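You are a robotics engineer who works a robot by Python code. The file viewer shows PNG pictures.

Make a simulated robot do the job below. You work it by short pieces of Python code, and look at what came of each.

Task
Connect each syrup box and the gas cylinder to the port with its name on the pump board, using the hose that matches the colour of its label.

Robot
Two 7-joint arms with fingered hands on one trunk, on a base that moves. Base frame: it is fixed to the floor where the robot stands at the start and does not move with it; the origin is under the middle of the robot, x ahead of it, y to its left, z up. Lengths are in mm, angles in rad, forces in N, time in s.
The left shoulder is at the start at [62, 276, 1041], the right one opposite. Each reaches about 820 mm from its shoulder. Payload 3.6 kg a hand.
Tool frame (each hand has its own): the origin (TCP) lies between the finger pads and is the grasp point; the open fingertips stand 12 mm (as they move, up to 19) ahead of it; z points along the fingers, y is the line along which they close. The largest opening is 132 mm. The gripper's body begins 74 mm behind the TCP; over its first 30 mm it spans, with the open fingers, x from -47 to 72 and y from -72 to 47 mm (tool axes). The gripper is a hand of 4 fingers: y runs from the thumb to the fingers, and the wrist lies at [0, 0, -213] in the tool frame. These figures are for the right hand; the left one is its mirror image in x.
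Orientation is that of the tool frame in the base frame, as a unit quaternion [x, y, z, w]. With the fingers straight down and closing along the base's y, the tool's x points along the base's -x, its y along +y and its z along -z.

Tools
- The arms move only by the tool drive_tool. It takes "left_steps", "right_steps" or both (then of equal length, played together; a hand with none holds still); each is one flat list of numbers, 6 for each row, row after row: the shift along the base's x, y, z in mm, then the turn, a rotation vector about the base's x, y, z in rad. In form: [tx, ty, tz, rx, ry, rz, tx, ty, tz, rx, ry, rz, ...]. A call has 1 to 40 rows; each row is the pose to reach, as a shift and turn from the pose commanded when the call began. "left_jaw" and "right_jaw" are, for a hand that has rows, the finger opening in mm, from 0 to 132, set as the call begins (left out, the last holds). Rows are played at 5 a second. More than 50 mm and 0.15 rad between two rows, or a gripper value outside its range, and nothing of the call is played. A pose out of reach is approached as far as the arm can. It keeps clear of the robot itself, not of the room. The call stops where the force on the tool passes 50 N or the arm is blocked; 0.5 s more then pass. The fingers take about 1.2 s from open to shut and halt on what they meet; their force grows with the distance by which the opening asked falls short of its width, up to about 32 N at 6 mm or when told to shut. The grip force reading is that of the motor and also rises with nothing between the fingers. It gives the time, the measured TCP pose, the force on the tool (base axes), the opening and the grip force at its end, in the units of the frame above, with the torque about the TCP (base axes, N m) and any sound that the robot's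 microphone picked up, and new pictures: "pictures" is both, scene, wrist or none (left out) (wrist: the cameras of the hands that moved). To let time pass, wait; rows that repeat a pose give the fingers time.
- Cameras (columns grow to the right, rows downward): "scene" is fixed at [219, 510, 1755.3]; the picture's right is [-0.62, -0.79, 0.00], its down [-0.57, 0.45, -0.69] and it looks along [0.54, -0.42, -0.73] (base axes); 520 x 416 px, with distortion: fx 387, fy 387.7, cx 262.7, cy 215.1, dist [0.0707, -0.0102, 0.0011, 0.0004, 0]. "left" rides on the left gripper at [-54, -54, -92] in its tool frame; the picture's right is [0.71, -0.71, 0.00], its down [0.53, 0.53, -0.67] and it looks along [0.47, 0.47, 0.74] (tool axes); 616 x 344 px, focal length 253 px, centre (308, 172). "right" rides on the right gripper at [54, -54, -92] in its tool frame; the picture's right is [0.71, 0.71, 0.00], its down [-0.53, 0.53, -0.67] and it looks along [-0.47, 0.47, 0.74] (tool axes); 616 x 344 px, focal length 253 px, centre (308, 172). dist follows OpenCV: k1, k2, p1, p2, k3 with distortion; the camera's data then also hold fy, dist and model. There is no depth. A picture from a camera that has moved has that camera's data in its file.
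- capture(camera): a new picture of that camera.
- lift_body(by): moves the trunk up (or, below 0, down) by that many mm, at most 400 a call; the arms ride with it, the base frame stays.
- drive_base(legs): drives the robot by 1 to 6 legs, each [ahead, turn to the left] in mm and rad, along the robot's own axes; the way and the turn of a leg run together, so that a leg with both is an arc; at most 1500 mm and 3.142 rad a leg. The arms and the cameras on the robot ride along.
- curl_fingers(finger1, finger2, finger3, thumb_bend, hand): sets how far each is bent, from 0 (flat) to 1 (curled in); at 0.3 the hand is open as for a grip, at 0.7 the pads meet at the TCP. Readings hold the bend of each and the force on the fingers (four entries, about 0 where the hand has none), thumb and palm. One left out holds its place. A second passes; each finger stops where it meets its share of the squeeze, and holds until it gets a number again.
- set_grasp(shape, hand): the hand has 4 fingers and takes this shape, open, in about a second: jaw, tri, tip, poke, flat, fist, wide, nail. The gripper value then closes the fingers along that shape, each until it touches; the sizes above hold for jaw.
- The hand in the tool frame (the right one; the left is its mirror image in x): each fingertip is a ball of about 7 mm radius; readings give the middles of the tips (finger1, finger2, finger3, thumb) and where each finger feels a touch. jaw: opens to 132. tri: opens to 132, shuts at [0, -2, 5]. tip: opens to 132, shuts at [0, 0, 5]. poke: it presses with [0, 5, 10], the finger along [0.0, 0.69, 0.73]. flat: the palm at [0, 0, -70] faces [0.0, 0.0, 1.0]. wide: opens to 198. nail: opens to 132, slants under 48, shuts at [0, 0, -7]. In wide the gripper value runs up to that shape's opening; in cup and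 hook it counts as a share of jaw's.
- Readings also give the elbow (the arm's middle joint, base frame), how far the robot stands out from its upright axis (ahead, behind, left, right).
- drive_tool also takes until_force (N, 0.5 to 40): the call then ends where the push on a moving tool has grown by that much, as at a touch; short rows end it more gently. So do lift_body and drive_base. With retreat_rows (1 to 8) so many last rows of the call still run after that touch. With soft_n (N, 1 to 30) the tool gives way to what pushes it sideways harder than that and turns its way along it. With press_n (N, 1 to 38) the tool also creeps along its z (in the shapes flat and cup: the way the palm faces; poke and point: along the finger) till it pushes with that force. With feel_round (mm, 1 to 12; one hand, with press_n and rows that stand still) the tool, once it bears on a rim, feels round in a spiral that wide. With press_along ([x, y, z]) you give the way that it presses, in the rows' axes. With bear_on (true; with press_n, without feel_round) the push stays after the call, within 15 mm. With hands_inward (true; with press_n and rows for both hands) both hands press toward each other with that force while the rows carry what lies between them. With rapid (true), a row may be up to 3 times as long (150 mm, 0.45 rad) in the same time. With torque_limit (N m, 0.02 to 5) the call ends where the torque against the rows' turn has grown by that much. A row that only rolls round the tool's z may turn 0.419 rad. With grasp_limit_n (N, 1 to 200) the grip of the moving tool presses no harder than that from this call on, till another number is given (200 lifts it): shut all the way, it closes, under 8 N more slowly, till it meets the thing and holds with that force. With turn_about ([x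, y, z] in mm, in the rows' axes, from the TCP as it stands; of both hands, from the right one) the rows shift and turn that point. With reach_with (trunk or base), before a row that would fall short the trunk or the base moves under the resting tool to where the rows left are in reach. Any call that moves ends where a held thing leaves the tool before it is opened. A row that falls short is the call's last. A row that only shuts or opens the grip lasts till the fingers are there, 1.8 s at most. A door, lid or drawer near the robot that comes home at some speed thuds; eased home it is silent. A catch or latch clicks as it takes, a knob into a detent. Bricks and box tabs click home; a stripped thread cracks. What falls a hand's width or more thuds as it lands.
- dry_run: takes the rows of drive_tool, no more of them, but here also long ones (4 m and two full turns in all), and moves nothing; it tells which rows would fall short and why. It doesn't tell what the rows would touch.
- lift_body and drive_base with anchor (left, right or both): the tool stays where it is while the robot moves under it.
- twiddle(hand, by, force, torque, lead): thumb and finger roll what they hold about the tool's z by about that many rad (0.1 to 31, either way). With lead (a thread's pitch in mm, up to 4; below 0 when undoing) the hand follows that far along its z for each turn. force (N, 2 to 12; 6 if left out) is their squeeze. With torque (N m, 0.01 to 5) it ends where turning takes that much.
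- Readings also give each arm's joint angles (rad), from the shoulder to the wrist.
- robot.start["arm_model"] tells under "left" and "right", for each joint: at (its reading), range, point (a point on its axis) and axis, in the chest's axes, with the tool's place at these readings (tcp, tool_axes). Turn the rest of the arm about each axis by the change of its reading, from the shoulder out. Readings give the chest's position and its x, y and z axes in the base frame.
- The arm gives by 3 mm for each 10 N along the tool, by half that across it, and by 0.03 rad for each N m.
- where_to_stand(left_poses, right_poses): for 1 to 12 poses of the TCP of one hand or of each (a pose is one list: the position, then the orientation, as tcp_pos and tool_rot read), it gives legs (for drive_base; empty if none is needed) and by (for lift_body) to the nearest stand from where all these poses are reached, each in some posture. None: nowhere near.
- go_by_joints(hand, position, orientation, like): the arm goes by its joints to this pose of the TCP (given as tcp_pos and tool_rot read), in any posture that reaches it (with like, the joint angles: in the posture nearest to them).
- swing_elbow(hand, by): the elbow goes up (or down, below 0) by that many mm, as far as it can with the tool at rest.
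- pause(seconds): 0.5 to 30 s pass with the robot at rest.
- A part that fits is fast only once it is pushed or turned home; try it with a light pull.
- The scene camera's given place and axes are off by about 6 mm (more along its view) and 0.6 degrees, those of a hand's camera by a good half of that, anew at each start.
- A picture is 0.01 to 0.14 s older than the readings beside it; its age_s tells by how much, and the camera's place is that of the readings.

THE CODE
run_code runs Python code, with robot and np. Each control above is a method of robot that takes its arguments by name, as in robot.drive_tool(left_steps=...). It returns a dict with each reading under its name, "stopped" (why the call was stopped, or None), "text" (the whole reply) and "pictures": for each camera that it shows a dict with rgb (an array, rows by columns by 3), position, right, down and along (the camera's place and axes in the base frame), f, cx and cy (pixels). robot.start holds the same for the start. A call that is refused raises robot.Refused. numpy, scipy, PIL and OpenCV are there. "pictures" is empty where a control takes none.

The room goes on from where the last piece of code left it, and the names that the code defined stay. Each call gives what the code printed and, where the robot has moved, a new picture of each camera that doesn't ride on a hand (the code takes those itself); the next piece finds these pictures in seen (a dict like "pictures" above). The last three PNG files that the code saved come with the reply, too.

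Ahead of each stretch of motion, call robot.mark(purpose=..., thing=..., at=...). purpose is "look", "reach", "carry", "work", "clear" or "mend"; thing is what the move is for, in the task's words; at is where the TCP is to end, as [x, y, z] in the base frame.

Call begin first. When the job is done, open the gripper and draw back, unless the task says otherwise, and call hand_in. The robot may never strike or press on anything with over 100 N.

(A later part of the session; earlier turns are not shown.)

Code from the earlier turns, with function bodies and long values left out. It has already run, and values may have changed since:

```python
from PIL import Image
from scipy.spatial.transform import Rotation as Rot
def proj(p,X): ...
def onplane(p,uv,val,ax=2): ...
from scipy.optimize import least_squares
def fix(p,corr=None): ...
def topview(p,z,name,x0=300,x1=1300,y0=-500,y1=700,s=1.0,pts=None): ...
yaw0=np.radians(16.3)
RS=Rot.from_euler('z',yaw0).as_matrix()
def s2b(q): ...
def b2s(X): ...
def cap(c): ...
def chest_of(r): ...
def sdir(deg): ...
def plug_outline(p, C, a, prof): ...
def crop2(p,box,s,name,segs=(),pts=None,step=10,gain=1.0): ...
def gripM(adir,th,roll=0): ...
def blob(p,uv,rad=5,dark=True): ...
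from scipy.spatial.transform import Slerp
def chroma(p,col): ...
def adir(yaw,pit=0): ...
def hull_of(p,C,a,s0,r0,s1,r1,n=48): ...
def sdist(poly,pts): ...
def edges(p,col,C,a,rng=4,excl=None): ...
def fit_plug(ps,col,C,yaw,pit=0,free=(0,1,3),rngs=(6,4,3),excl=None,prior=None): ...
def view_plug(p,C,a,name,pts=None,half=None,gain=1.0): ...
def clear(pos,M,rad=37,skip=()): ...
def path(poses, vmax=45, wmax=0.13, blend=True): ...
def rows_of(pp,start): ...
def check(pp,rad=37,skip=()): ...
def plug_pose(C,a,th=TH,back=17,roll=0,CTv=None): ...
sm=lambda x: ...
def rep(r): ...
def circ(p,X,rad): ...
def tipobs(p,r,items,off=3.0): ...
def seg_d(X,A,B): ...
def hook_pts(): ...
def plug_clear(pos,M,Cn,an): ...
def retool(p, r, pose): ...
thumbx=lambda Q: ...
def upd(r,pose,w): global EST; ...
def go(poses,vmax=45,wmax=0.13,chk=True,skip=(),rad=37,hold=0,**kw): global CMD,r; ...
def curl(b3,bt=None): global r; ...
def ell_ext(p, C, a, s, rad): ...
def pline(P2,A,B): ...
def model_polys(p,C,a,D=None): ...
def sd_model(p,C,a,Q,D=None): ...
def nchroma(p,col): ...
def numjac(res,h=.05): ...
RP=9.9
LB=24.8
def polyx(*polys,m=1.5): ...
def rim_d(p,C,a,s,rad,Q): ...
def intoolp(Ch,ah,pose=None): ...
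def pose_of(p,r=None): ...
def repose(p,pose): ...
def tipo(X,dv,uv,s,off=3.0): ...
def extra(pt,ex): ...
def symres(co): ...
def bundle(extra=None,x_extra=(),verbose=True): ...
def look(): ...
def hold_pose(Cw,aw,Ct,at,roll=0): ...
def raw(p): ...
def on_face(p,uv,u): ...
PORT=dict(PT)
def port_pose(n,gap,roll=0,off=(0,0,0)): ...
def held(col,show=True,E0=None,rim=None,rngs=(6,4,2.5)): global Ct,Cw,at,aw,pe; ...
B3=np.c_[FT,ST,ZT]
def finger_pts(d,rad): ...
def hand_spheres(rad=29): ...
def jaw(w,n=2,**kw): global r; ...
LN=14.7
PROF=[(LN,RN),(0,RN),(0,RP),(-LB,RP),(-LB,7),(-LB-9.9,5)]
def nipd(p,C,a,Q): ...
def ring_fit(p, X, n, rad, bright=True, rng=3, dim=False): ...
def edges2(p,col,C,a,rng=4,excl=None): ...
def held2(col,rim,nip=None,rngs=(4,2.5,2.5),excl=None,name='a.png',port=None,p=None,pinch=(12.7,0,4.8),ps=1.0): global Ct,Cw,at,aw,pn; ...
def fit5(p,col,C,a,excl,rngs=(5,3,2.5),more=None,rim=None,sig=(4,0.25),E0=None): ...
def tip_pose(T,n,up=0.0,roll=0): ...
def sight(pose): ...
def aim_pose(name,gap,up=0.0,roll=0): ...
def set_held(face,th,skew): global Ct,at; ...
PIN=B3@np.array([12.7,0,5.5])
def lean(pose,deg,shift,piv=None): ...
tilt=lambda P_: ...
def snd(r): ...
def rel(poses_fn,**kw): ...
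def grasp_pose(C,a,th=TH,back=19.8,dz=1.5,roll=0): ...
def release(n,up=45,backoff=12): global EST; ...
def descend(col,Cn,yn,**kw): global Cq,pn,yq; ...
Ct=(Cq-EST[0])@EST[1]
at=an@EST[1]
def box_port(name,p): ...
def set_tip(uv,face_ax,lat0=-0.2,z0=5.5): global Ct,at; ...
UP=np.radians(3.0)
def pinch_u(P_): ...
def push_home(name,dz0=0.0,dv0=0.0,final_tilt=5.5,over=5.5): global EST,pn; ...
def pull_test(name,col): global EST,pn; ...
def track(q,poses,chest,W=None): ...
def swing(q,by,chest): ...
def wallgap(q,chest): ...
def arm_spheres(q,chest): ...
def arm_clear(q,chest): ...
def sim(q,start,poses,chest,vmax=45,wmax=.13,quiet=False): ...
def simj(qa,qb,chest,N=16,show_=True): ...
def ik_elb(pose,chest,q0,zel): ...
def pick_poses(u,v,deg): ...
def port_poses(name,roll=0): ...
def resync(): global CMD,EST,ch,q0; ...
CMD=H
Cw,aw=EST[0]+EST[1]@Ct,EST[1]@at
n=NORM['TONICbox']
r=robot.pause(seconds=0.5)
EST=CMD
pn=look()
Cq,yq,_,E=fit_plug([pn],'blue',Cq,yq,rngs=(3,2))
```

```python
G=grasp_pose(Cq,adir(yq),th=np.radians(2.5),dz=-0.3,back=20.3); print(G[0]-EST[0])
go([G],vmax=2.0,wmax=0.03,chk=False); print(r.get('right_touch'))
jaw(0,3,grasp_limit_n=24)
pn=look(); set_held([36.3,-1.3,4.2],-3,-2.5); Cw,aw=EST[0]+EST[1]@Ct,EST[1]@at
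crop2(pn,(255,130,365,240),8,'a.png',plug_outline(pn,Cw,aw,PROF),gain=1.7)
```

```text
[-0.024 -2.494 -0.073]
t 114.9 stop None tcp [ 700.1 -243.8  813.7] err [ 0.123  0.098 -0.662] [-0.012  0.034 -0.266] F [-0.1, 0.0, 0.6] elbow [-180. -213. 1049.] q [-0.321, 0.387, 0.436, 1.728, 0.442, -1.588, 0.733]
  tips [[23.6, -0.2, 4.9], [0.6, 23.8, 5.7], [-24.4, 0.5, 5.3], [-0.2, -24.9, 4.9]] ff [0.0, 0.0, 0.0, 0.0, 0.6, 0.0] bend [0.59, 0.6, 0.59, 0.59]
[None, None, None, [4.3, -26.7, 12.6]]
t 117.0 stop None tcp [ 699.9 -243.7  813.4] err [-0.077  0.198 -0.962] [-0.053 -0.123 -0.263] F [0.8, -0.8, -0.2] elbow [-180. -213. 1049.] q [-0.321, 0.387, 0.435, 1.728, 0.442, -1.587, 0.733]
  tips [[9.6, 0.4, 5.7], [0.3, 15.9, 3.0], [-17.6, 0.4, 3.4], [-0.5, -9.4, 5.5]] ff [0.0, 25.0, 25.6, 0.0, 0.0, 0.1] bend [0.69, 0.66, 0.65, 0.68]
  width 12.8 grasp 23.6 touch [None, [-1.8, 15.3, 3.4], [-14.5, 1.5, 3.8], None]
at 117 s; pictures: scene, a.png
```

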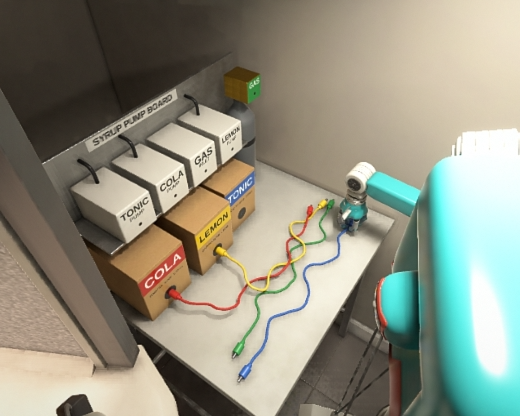

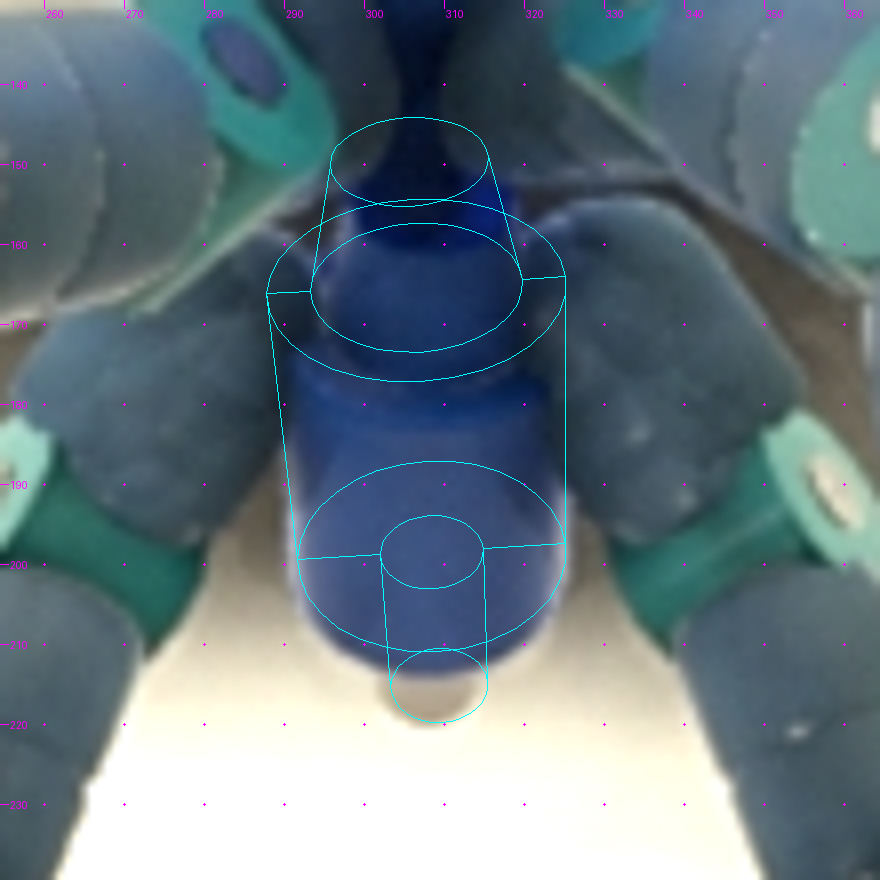

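```python
set_held([37.3,-0.8,3.6],-2,-1.5)
TP=tip_pose(PORT['TONICbox']-30*n+[0,0,8],n,UP)
sl=Slerp([0,1],Rot.from_matrix([EST[1],TP[1]]))
W=[(EST[0]+[0,0,40]+10*RS[:,1],EST[1]),(s2b([200,-165,895]),sl(0.45).as_matrix()),(s2b([295,-85,880]),sl(0.95).as_matrix()),TP]
robot.mark(purpose="carry",thing="blue hose plug to the TONIC box",at=[float(v) for v in TP[0]])
go(W,vmax=36,wmax=0.12,rad=25); print(r['right_grasp_force'],r.get('right_touch'))
pn=look(); Cw,aw=EST[0]+EST[1]@Ct,EST[1]@at
crop2(pn,(255,150,365,280),8,'a.png',plug_outline(pn,Cw,aw,PROF),gain=1.7,pts=[proj(pn,PORT['TONICbox'])])
Image.fromarray(pn['rgb']).resize((1232,688),Image.BICUBIC).save('b.png')
```

```text
rows 17 {'shelf': (19.5, 'sph', 10, 'row', 0), 'lemon': (47.2, 'sph', 13, 'row', 16), 'tonic': (40.2, 'sph', 13, 'row', 16)}
t 121.3 stop None tcp [856.1  -6.6 858.8] err [-0.712  1.41  -2.079] [-0.047  0.067 -0.068] F [-0.6, -0.5, -0.7] elbow [  51. -166. 1100.] q [0.396, 0.62, -0.185, 1.222, 0.658, -1.543, -0.354]
  tips [[7.4, -0.3, 3.7], [0.7, 15.0, 2.9], [-12.2, 0.0, 1.4], [-0.5, -9.4, 5.5]] ff [0.1, 12.7, 16.4, 0.0, 0.0, 0.0] bend [0.7, 0.66, 0.68, 0.68]
11.4 [None, [-2.8, 13.3, 2.8], [-12.1, 4.0, 2.5], None]
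at 121 s; pictures: scene, a.png, b.png
```

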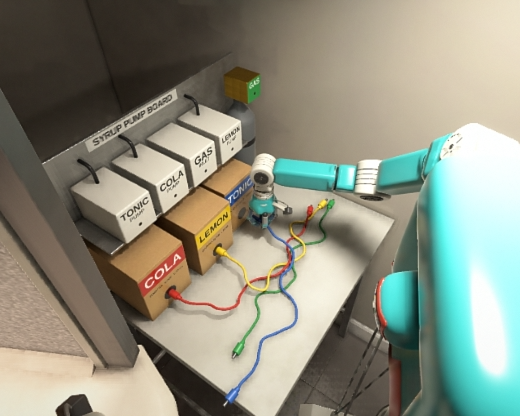

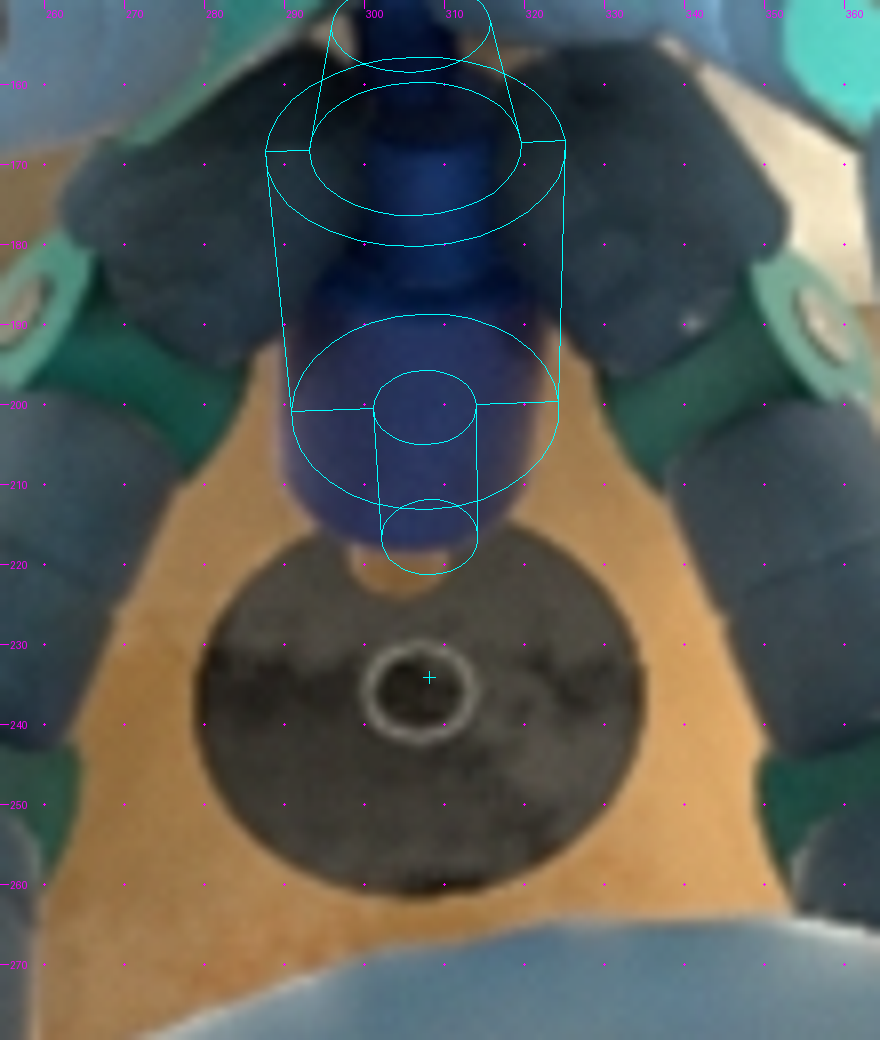

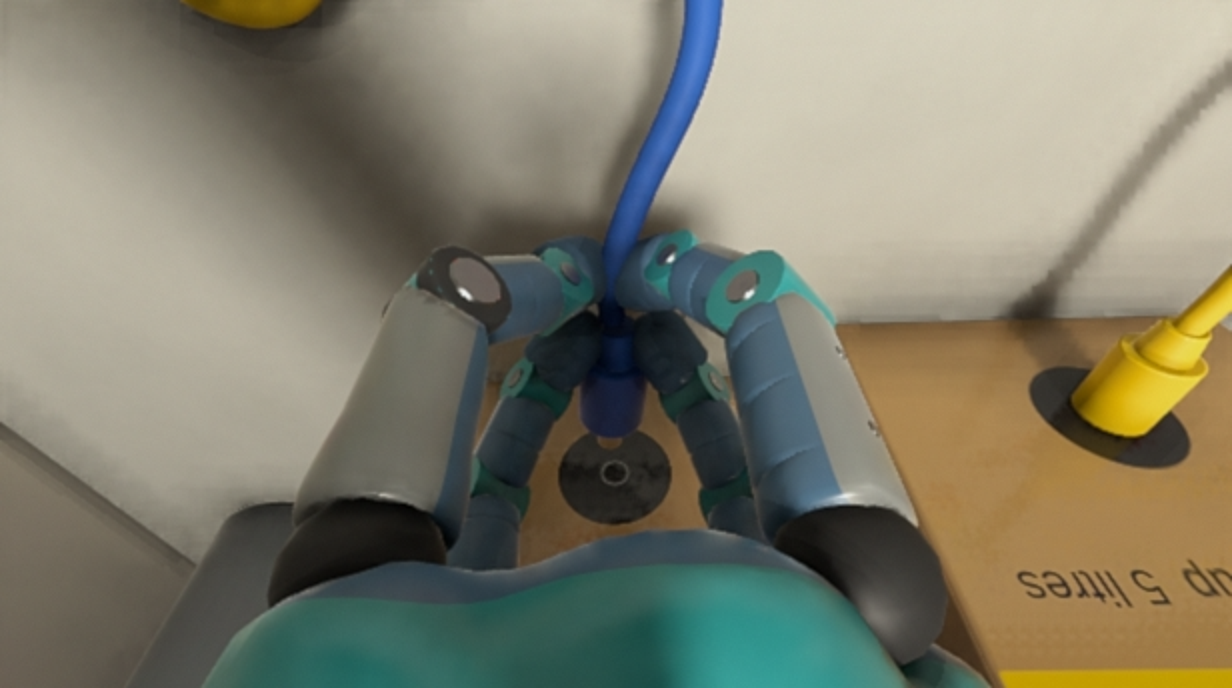

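```python
crop2(pn,(280,155,335,230),14,'a.png',gain=3.0,step=5)
X=box_port('TONICbox',pn); print(b2s(X))
sc=cap('scene'); scf=fix(sc); topview(scf,810,'b.png',380,900,-50,450,2.0)
print(b2s(onplane(scf,(232,397),810)))
```

```text
[407.371 -74.349 851.733] 20.476376997182054 [407.943 -74.366 851.362]
[407.943 -74.366 851.362] 20.55 [407.943 -74.366 851.362]
ring [407.943 -74.335 851.745] 4.6485633010525
[407.943 -74.35  851.553]
[ 98.114 379.061 810.   ]
at 121 s; pictures: a.png, b.png
```

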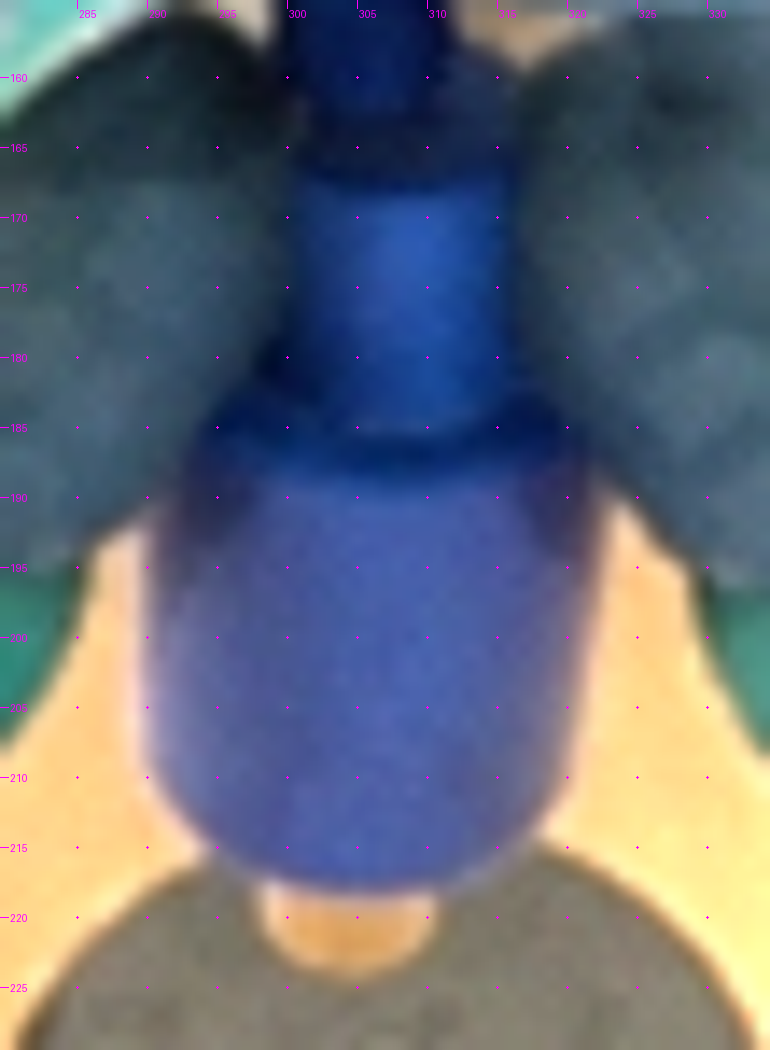

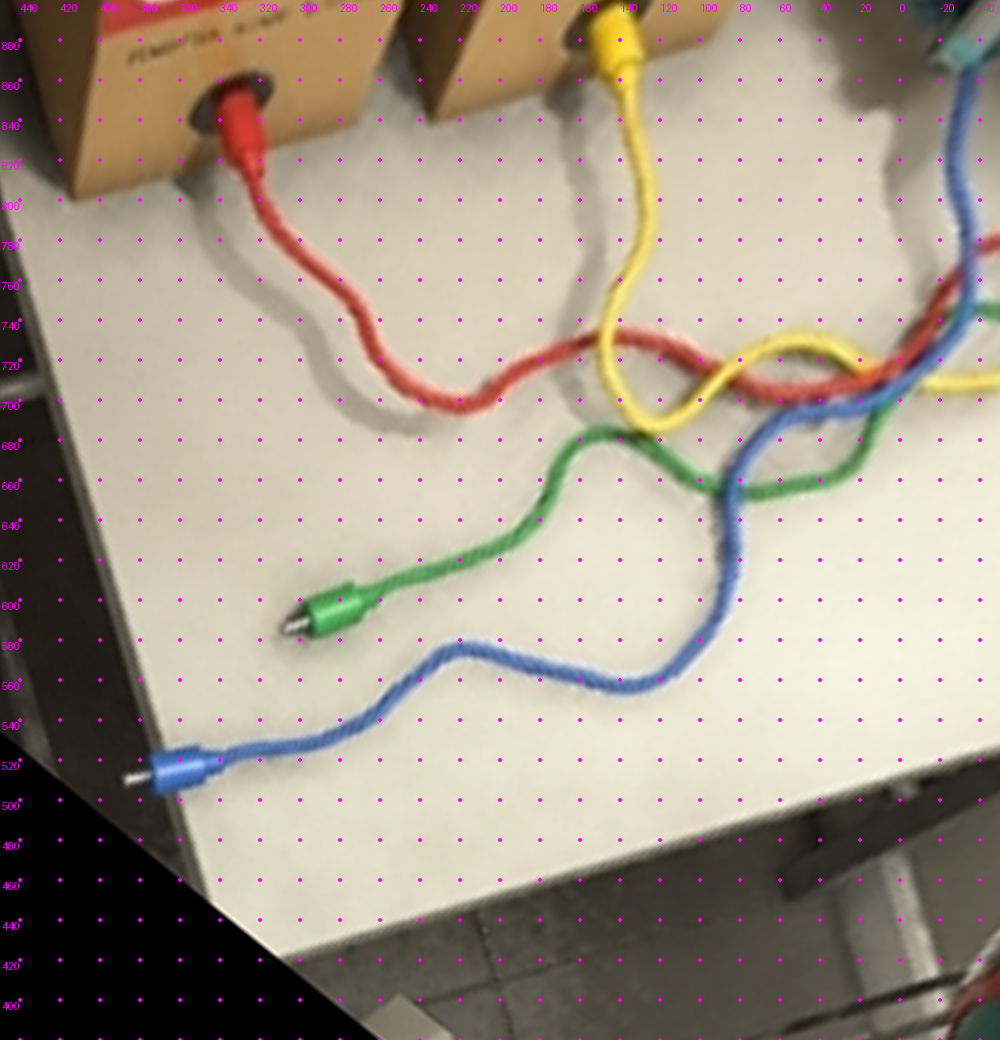

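```python
def fit_held(body,rim,nip,x0,pinch=(9.5,0,2.7),ps=1.0,name='a.png',port=None,p=None):
    global Ct,at
    p=p or pn
    def pose(x):
        th,sk=x[3:5]; a_=B3@np.array([np.cos(th)*np.cos(sk),np.sin(sk),np.sin(th)*np.cos(sk)]); return B3@x[:3],a_
    def res(x):
        c,a_=pose(x); C=EST[0]+EST[1]@c; aw=EST[1]@a_; d=a_@B3; qq=x[:3]+d*(pinch[0]-x[0])/d[0]
        out=[sdist(hull_of(p,C,aw,0,RP,-LB,RP,96),np.array(body,float))-x[5],rim_d(p,C,aw,-LB,RP,np.array(rim,float)),nipd(p,C,aw,nip)-x[5],[(qq[2]-pinch[2])/ps*.4,x[5]*.5]]
        return np.concatenate(out)
    sc_=np.array([1,1,1,.03,.03,.5]); x0=np.array(x0,float)
    s=least_squares(lambda y:res(x0+y*sc_),np.zeros(6),jac=numjac(lambda y:res(x0+y*sc_))); x=x0+s.x*sc_
    Ct,at=pose(x); print('face',x[:3],'theta %.1f skew %.1f bias %.2f'%(*np.degrees(x[3:5]),x[5]),'res',s.fun.round(1))
    Cw,aw=EST[0]+EST[1]@Ct,EST[1]@at; print('dir',aw@RS,'tip',b2s(Cw+LN*aw),'tip px',proj(p,Cw+LN*aw))
    crop2(p,(275,150,340,250),10,name,plug_outline(p,Cw,aw,PROF),gain=2.2,pts=None if port is None else [proj(p,PORT[port])])
PORT['TONICbox']=X
body=[(305,218.3),(297.5,217.3),(312,217.8),(293,213.7),(317.5,214.7),(290.5,210),(319.7,211),(289.5,195),(289.5,205),(322.3,195),(321.2,205)]
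fit_held(body,[(307,188.8),(300,188),(314,187.8)],[(304.4,224.3),(298,219.5),(310.6,219.5),(300,222.7),(309,222.7)],[43,1,3,0,0.05,0],port='TONICbox')
```

```text
face [42.078  0.641  3.828] theta 0.6 skew 2.4 bias -0.31 res [-0.   0.6  0.5 -0.   0.4 -0.3 -0.3 -0.5 -0.4 -0.4 -0.3  0.2  0.1  0.4 -0.4  0.8  0.5 -0.1 -0.1  0.3 -0.2]
dir [ 0.998 -0.068  0.006] tip [381.952 -75.257 856.801] tip px [304.414 220.08 ]
at 121 s; pictures: a.png
```

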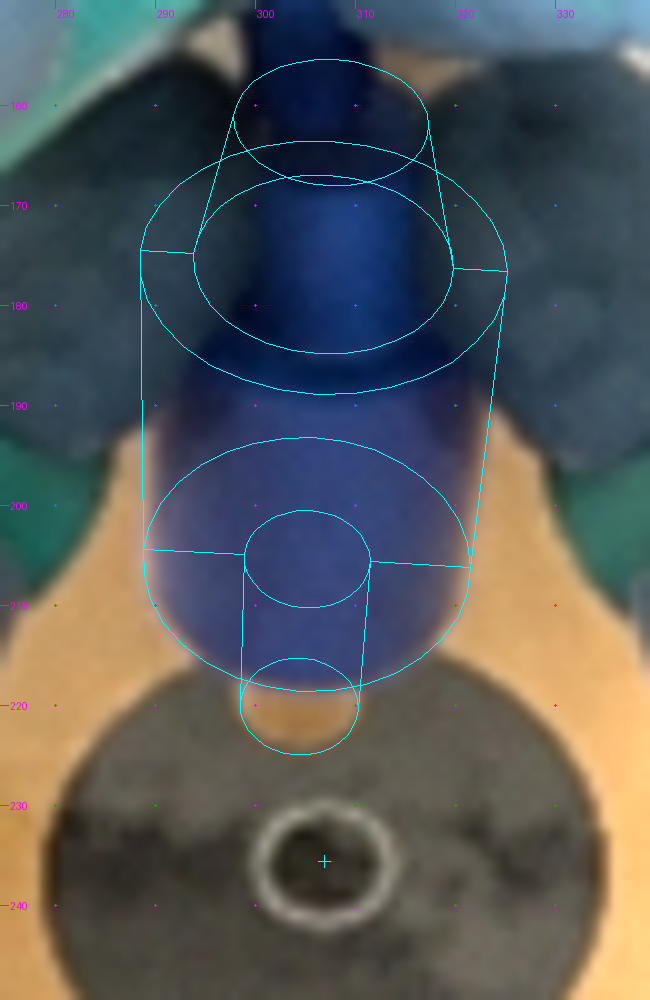

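```python
UPb=np.radians(1.5)
robot.mark(purpose="work",thing="push the blue plug into the TONIC box port",at=[float(v) for v in tip_pose(PORT['TONICbox']+LN*n,n,UPb)[0]])
go([aim_pose('TONICbox',5,UPb)],vmax=8,wmax=0.04,chk=False,until_force=3); print(r['right_grasp_force'],r.get('right_touch'))
pn=look(); print('meas-EST',(pn['meas'][0]-EST[0])@RS); X=box_port('TONICbox',pn); print(b2s(X))
Cw,aw=EST[0]+EST[1]@Ct,EST[1]@at
crop2(pn,(275,160,340,260),10,'a.png',plug_outline(pn,Cw,aw,PROF),gain=2.2,pts=[proj(pn,X)])
```

```text
t 123.5 stop None tcp [877.7  -4.3 855.9] err [ 0.332  0.11  -1.036] [ 0.181 -0.128  0.093] F [-0.9, -0.4, -0.8] elbow [  64. -161. 1108.] q [0.45, 0.623, -0.202, 1.117, 0.665, -1.478, -0.461]
  tips [[7.4, -0.3, 3.7], [0.7, 15.0, 2.9], [-12.2, 0.0, 1.4], [-0.5, -9.4, 5.5]] ff [0.0, 12.1, 15.9, 0.0, 0.1, 0.0] bend [0.7, 0.66, 0.68, 0.68]
11.2 [None, [-3.6, 12.6, 2.8], [-12.3, 3.7, 2.0], None]
meas-EST [ 0.537 -0.489 -1.233]
[407.943 -74.397 851.269] 20.127550519657877 [410.898 -74.322 849.19 ]
[410.898 -74.32  849.191] 20.54573706958048 [410.928 -74.319 849.17 ]
ring [410.928 -74.541 849.257] 4.788322282695658
[410.928 -74.43  849.214]
at 124 s; pictures: scene, a.png
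```

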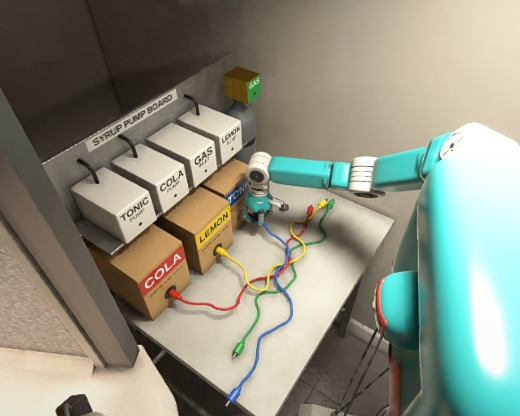

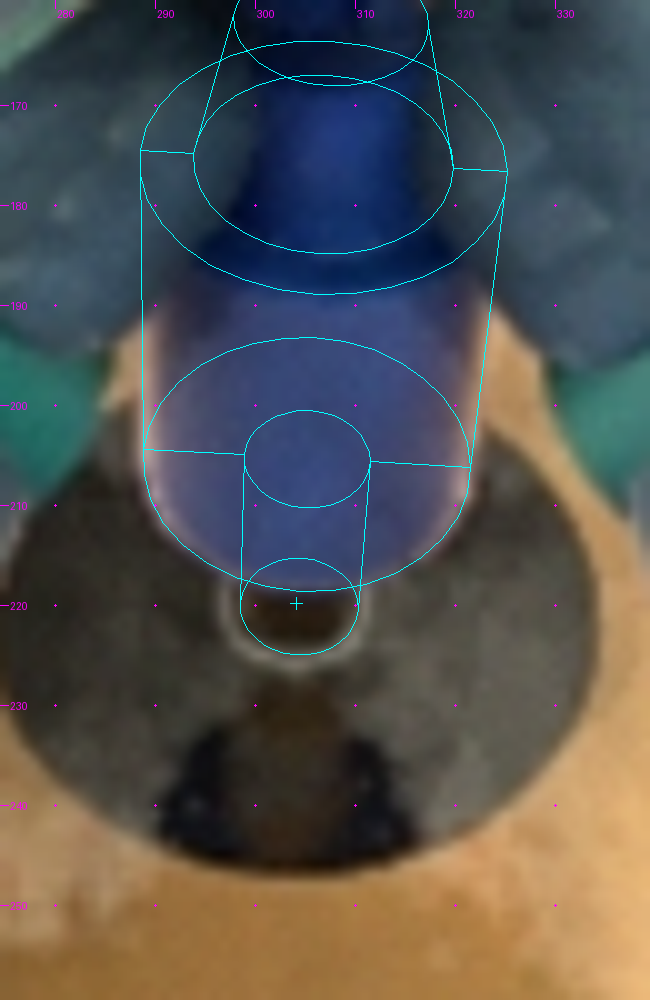

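```python
PORT['TONICbox']=s2b([409.3,-74.5,850.35])
go([aim_pose('TONICbox',3,UPb),aim_pose('TONICbox',-0.3,UPb)],vmax=1.8,wmax=.02,until_force=2.5,chk=False); print(r['right_grasp_force'],r.get('right_touch'))
pn=look(); print('meas-EST',(pn['meas'][0]-EST[0])@RS); X=box_port('TONICbox',pn); print(b2s(X))
Cw,aw=EST[0]+EST[1]@Ct,EST[1]@at; print(b2s(Cw+LN*aw))
crop2(pn,(275,160,340,260),10,'a.png',gain=2.6,pts=[proj(pn,X),proj(pn,Cw+LN*aw)])
```

```text
t 125.4 stop None tcp [883.6  -3.7 852.6] err [-0.161 -1.143  0.593] [ 0.181 -0.128  0.093] F [0.6, -0.2, -0.5] elbow [  66. -157. 1110.] q [0.476, 0.614, -0.208, 1.061, 0.663, -1.456, -0.483]
  tips [[7.4, -0.3, 3.7], [0.7, 15.0, 2.9], [-12.2, 0.0, 1.4], [-0.5, -9.4, 5.5]] ff [0.1, 12.1, 15.8, 0.0, 0.0, 0.0] bend [0.7, 0.66, 0.68, 0.68]
10.4 [None, [-2.9, 13.1, 2.9], [-13.8, 3.6, 1.7], None]
meas-EST [-0.572 -0.779  0.162]
[409.3   -73.649 849.128] 20.248931679586242 [411.316 -73.582 847.693]
[411.316 -73.584 847.689] 20.546815845912114 [411.338 -73.584 847.673]
ring [411.338 -73.987 847.809] 4.560269773211428
[411.338 -73.785 847.741]
[409.529 -74.636 850.254]
at 125 s; pictures: scene, a.png
```

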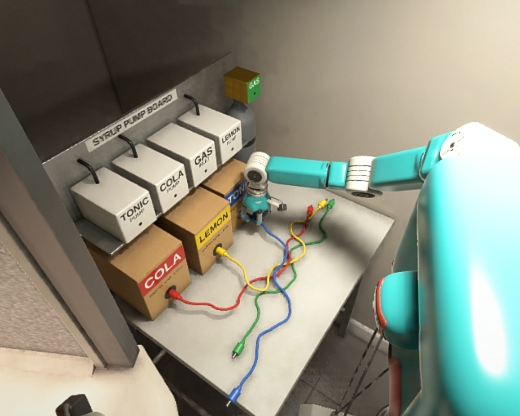

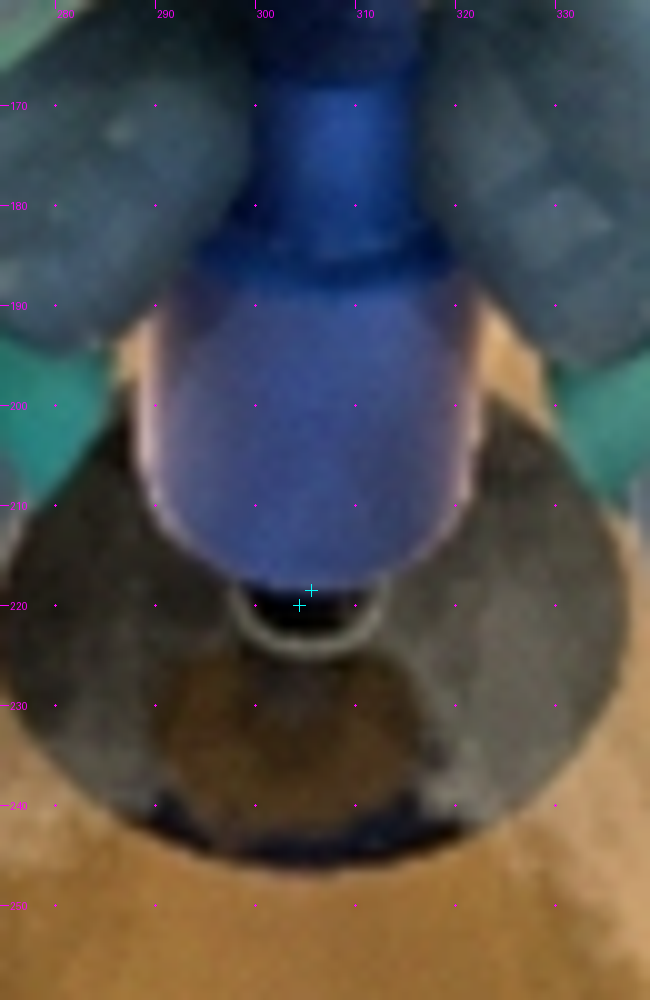

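```python
def push2(name,dz0=0.0,dv0=0.0,dtilt=1.5,over=6.0,rise=2.5,fmax=27,box=(235,140,380,260)):
    global EST,pn
    E0=EST; lat=np.cross([0,0,1.],n); o0=np.array([0,0,dz0])+lat*dv0; Z=np.array([0,0,1.])
    depth0=(E0[0]+E0[1]@(Ct+LN*at)-PORT[name])@n
    go([(E0[0]+0.7*n+o0,E0[1]),(E0[0]+(4.5-depth0)*n+o0,E0[1])],vmax=1.6,until_force=4,chk=False)
    print('F shelf',np.array(r['right_contact_force'])@RS)
    if r['stopped']: print('STOPPED EARLY'); pn=look(); crop2(pn,box,7,'b.png',gain=2.0); return False
    EST=CMD
    Pn=EST[0]+EST[1]@PIN; Tp=EST[0]+EST[1]@(Ct+LN*at); dz=Tp[2]-Pn[2]; dl=(Tp-Pn)@lat
    o=Z*dz+lat*dl; print('level by',dz,dl)
    go([lean(EST,dtilt*.3,3*n+o*.6),lean(EST,dtilt*.7,7*n+o+Z*rise*.5),lean(EST,dtilt,(LN-4.5+over)*n+o+Z*rise)],vmax=2.0,wmax=0.02,until_force=fmax,chk=False,hold=1); snd(r)
    print('F shelf',np.array(r['right_contact_force'])@RS,r.get('right_touch'))
    pn=look(); print('tilt',tilt(pn['meas']),'face gap',(PORT[name]-(pn['meas'][0]+pn['meas'][1]@Ct))@n,'meas-CMD',(pn['meas'][0]-CMD[0])@RS)
    crop2(pn,box,7,'b.png',gain=2.0); return True
push2('TONICbox',dz0=-0.8,dv0=0.7)
```

```text
t 126.8 stop None tcp [887.5  -1.5 851.7] err [-0.14  -0.642  0.404] [ 0.152 -0.11   0.191] F [-1.3, -0.1, -0.7] elbow [  73. -153. 1111.] q [0.49, 0.611, -0.209, 1.03, 0.663, -1.445, -0.494]
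  tips [[7.4, -0.3, 3.7], [0.7, 15.0, 2.9], [-12.2, 0.0, 1.4], [-0.5, -9.4, 5.5]] ff [0.0, 13.8, 15.9, 0.1, 0.1, 0.1] bend [0.7, 0.66, 0.68, 0.68]
F shelf [-1.276  0.269 -0.7  ]
level by 3.1741702459947874 0.5841979675115958
t 129.4 stop None tcp [898.1   1.6 855.1] err [-4.804 -2.609 -1.531] [-0.617  0.556 -0.075] F [-11.9, -3.3, -2.7] elbow [  80. -150. 1120.] q [0.531, 0.606, -0.216, 0.974, 0.656, -1.428, -0.506]
  tips [[7.6, 0.0, 4.2], [-0.2, 12.8, 1.6], [-12.2, 0.0, 1.4], [-0.5, -9.4, 5.5]] ff [0.1, 31.3, 33.5, 0.0, 0.1, 0.0] bend [0.7, 0.68, 0.69, 0.69]
   heard snap
['heard: snap']
F shelf [-12.348   0.173  -2.7  ] [None, [-3.0, 12.2, 2.2], [-11.9, 2.9, 2.8], None]
tilt 2.9601345597549367 face gap -0.5369373794529514 meas-CMD [-5.369 -1.608 -1.597]
at 129 s; pictures: scene, b.png
```

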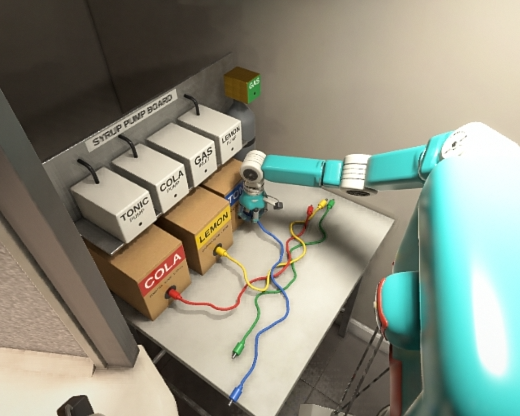

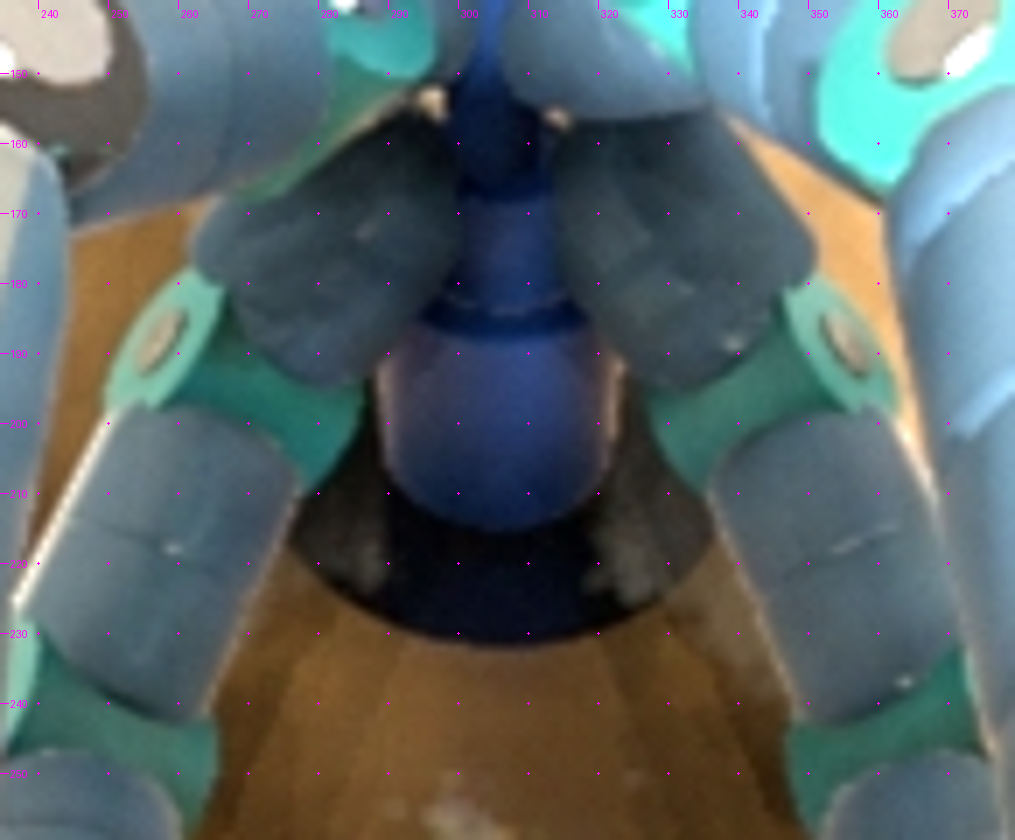

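```python
pull_test('TONICbox','blue')
sc=cap('scene'); scf=fix(sc); Image.fromarray(sc['rgb']).resize((1300,1040),Image.BICUBIC).save('a.png')
```

```text
t 130.8 stop None tcp [898.    1.7 855.5] err [4.375 0.205 0.146] [-0.081 -0.16   0.046] F [5.6, 1.7, -4.0] elbow [  74. -153. 1116.] q [0.506, 0.611, -0.211, 1.023, 0.651, -1.429, -0.489]
  tips [[7.6, 0.0, 4.2], [-0.2, 12.8, 1.6], [-12.2, 0.0, 1.4], [-0.5, -9.4, 5.5]] ff [0.0, 20.6, 23.3, 0.1, 0.0, 0.1] bend [0.7, 0.68, 0.68, 0.69]
[]
pull F shelf [ 5.506 -0.516 -3.56 ] face gap 0.1290857169144555
at 131 s; pictures: scene, b.png, a.png
```

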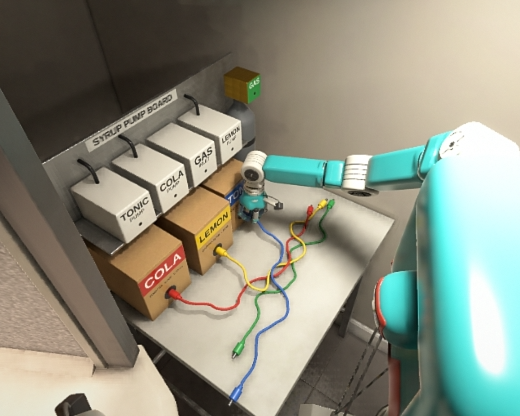

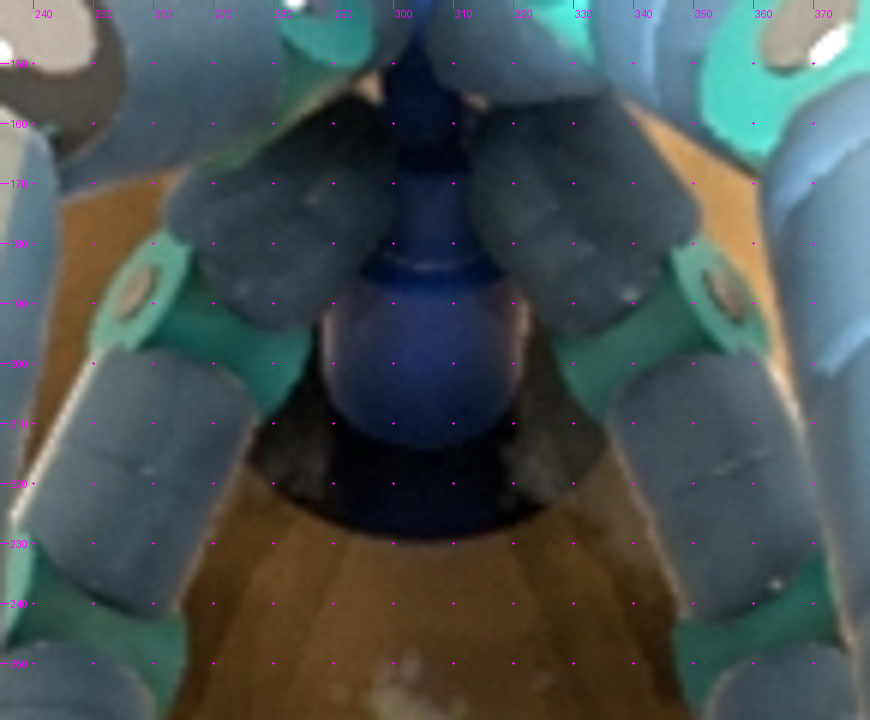

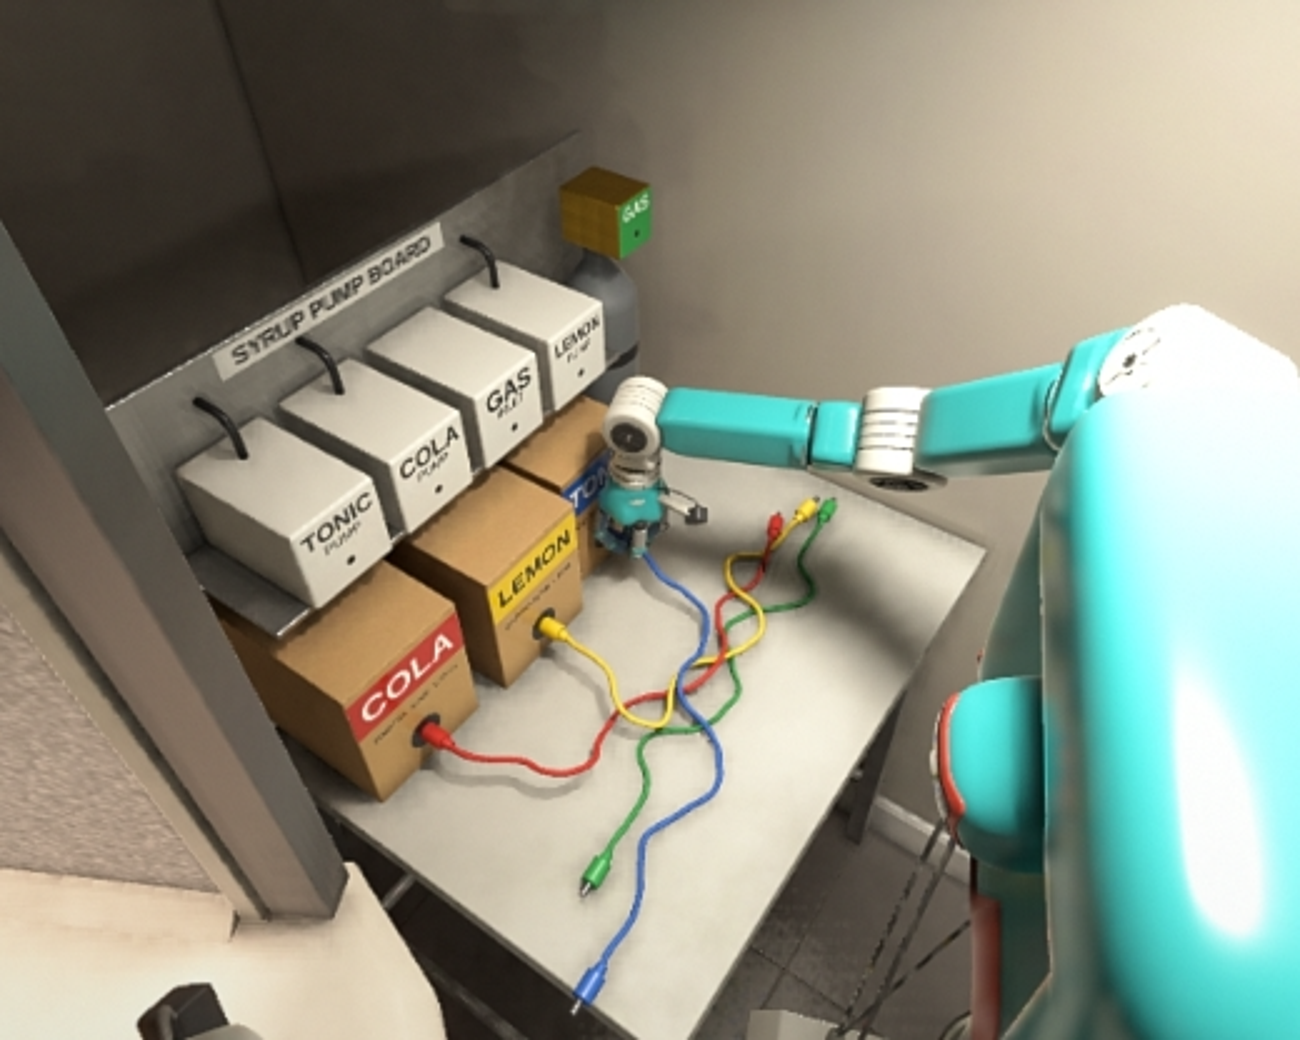

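```python
ch=chest_of(r); q0=np.array(r['right_joint angles'])
c0=onplane(scf,(589/2.5-.3,990/2.5-.3),810); print(b2s(c0))
Cb,ywb,_,E=fit_plug([scf],'blue',c0+12*sdir(90),yaw0+np.radians(90),rngs=(4,3,2)); print(b2s(Cb),np.degrees(ywb-yaw0))
crop2(scf,(215,370,265,415),16,'a.png',plug_outline(scf,Cb,adir(ywb),PROF),gain=1.05)
for uv in [(140,346),(165,380),(176,404),(90,372)]: print(uv,b2s(onplane(scf,uv,850)).round())
TH2=np.radians(2.5)
G=grasp_pose(Cb,adir(ywb),th=TH2,dz=0.2); pre=(G[0]+[0,0,50],G[1])
A=(CMD[0]-20*n+[0,0,45],CMD[1]); sl=Slerp([0,1],Rot.from_matrix([A[1],pre[1]]))
mid=(s2b([215,110,935]),sl(0.5).as_matrix())
qg=sim(q0,CMD,[A,mid,pre,G],ch); check(path([A,mid,pre]),37)
for roll in (0,20,-20,30,-30):
    a_,b_=port_poses('TONICpump',np.radians(roll)); w_=b2s(b_[0]-213*b_[1][:,2]); print('roll',roll,'wrist',w_.round())
    sim(qg,G,[pre,(s2b([260,290,1010]),Slerp([0,1],Rot.from_matrix([pre[1],a_[1]]))(0.6).as_matrix()),a_,b_],ch)
```

```text
[ 93.56  372.555 810.   ]
fit blue [508.339 364.032 810.   ] yaw 108.6 pit 0.0 bias -0.35 n [54] rms 0.14
[ 95.28 381.63 810.  ] 92.29827211045618
(140, 346) [342. 422. 850.]
(165, 380) [236. 445. 850.]
(176, 404) [180. 468. 850.]
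(90, 372) [390. 527. 850.]
  rows 17 {} jmargin [1.53 0.37 1.56 0.74 2.17 0.21 1.99] err 0.0 q end [ 0.69 -0.03 -1.    1.06  0.58 -1.4  -1.01] elbow [  30.   61. 1089.]
rows 15 {'shelf': (51.3, 'sph', 10, 'row', 14), 'lemon': (23.7, 'sph', 13, 'row', 0), 'tonic': (28.2, 'sph', 18, 'row', 0)}
roll 0 wrist [ 412.  251. 1274.]
  rows 17 {} jmargin [1.53 0.4  1.58 0.16 2.25 0.16 2.02] err 84.9 q end [ 1.12  0.25 -0.39  0.88  0.51 -1.8  -0.06] elbow [ 147.   37. 1220.]
roll 20 wrist [ 413.  177. 1260.]
  rows 17 {} jmargin [1.75 0.4  1.58 0.49 2.15 0.26 2.02] err 0.0 q end [ 1.22  0.25 -0.16  0.52  0.71 -1.46 -0.32] elbow [ 156.   45. 1252.]
roll -20 wrist [ 413.  325. 1261.]
  rows 17 {'wall': (-62, 6, 15), 'post': (35, 6, 10)} jmargin [0.   0.   0.26 0.   0.07 0.   0.  ] err 1921.6 q end [-1.15  2.57  2.31  2.51 -0.05 -2.01 -3.  ] elbow [  77. -176. 1502.]
roll 30 wrist [ 414.  143. 1244.]
  rows 17 {} jmargin [1.86 0.4  1.58 0.63 2.05 0.32 2.02] err 0.0 q end [ 1.11  0.28 -0.09  0.67  0.81 -1.44 -0.35] elbow [ 153.   20. 1222.]
roll -30 wrist [ 414.  359. 1245.]
  rows 18 {'wall': (-62, 6, 15), 'post': (3, 6, 14)} jmargin [0. 0. 0. 0. 0. 0. 0.] err 1944.5 q end [-1.15 -0.4  -2.57  0.03 -2.86 -2.01  3.  ] elbow [-432.   30. 1205.]
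at 131 s; pictures: a.png
```

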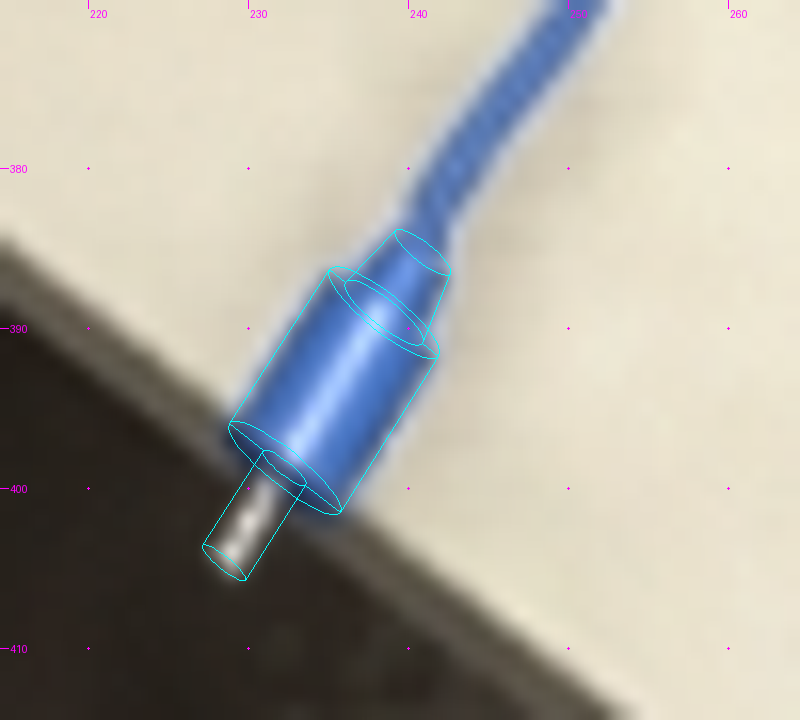

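```python
w=release(n,up=45,backoff=12)
robot.mark(purpose="reach",thing="free end of the blue hose",at=[float(v) for v in G[0]])
go(w+[mid,pre],vmax=40,wmax=0.13,right_jaw=44)
pn=look(); Cn,yn,_,E=fit_plug([pn],'blue',Cb,ywb,rngs=(7,4,3,2)); print(b2s(Cn),np.degrees(yn-yaw0))
crop2(pn,(200,70,420,250),5,'a.png',plug_outline(pn,Cn,adir(yn),PROF),gain=1.3)
```

```text
t 133.1 stop None tcp [898.3   1.4 855.2] err [ 4.675 -0.095 -0.154] [-0.167 -0.022  0.045] F [0.2, 1.1, 0.1] elbow [  78. -152. 1119.] q [0.511, 0.611, -0.213, 1.009, 0.653, -1.424, -0.496]
  tips [[22.6, 0.0, 5.9], [0.0, 24.5, 5.2], [-23.3, 0.1, 5.8], [0.4, -23.0, 4.9]] ff [0.0, 0.2, 0.0, 0.0, 0.0, 0.1] bend [0.6, 0.6, 0.6, 0.6]
  width 32.5 grasp 0.1 touch None
rows 17 {'shelf': (51.3, 'sph', 10, 'row', 16), 'lemon': (20.4, 'sph', 13, 'row', 2), 'tonic': (8.6, 'sph', 18, 'row', 0), 'pumps': (57.6, 'sph', 5, 'row', 0)}
t 136.9 stop None tcp [522.4 329.5 864.6] err [ 2.318  0.364 -0.262] [-0.179  0.018  0.159] F [-0.7, 0.3, 0.3] elbow [  44.   51. 1097.] q [0.724, 0.026, -0.974, 1.257, 0.62, -1.559, -0.955]
  tips [[29.4, 0.0, 5.5], [0.7, 28.2, 6.2], [-28.6, 0.4, 5.5], [0.5, -28.0, 5.0]] ff [0.0, 0.0, 0.1, 0.1, 0.1, 0.1] bend [0.57, 0.57, 0.57, 0.56]
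fit blue [506.412 358.627 810.   ] yaw 113.0 pit 0.0 bias -0.40 n [67] rms 0.19
[ 91.913 376.983 810.   ] 96.72939615767068
at 137 s; pictures: scene, a.png
```

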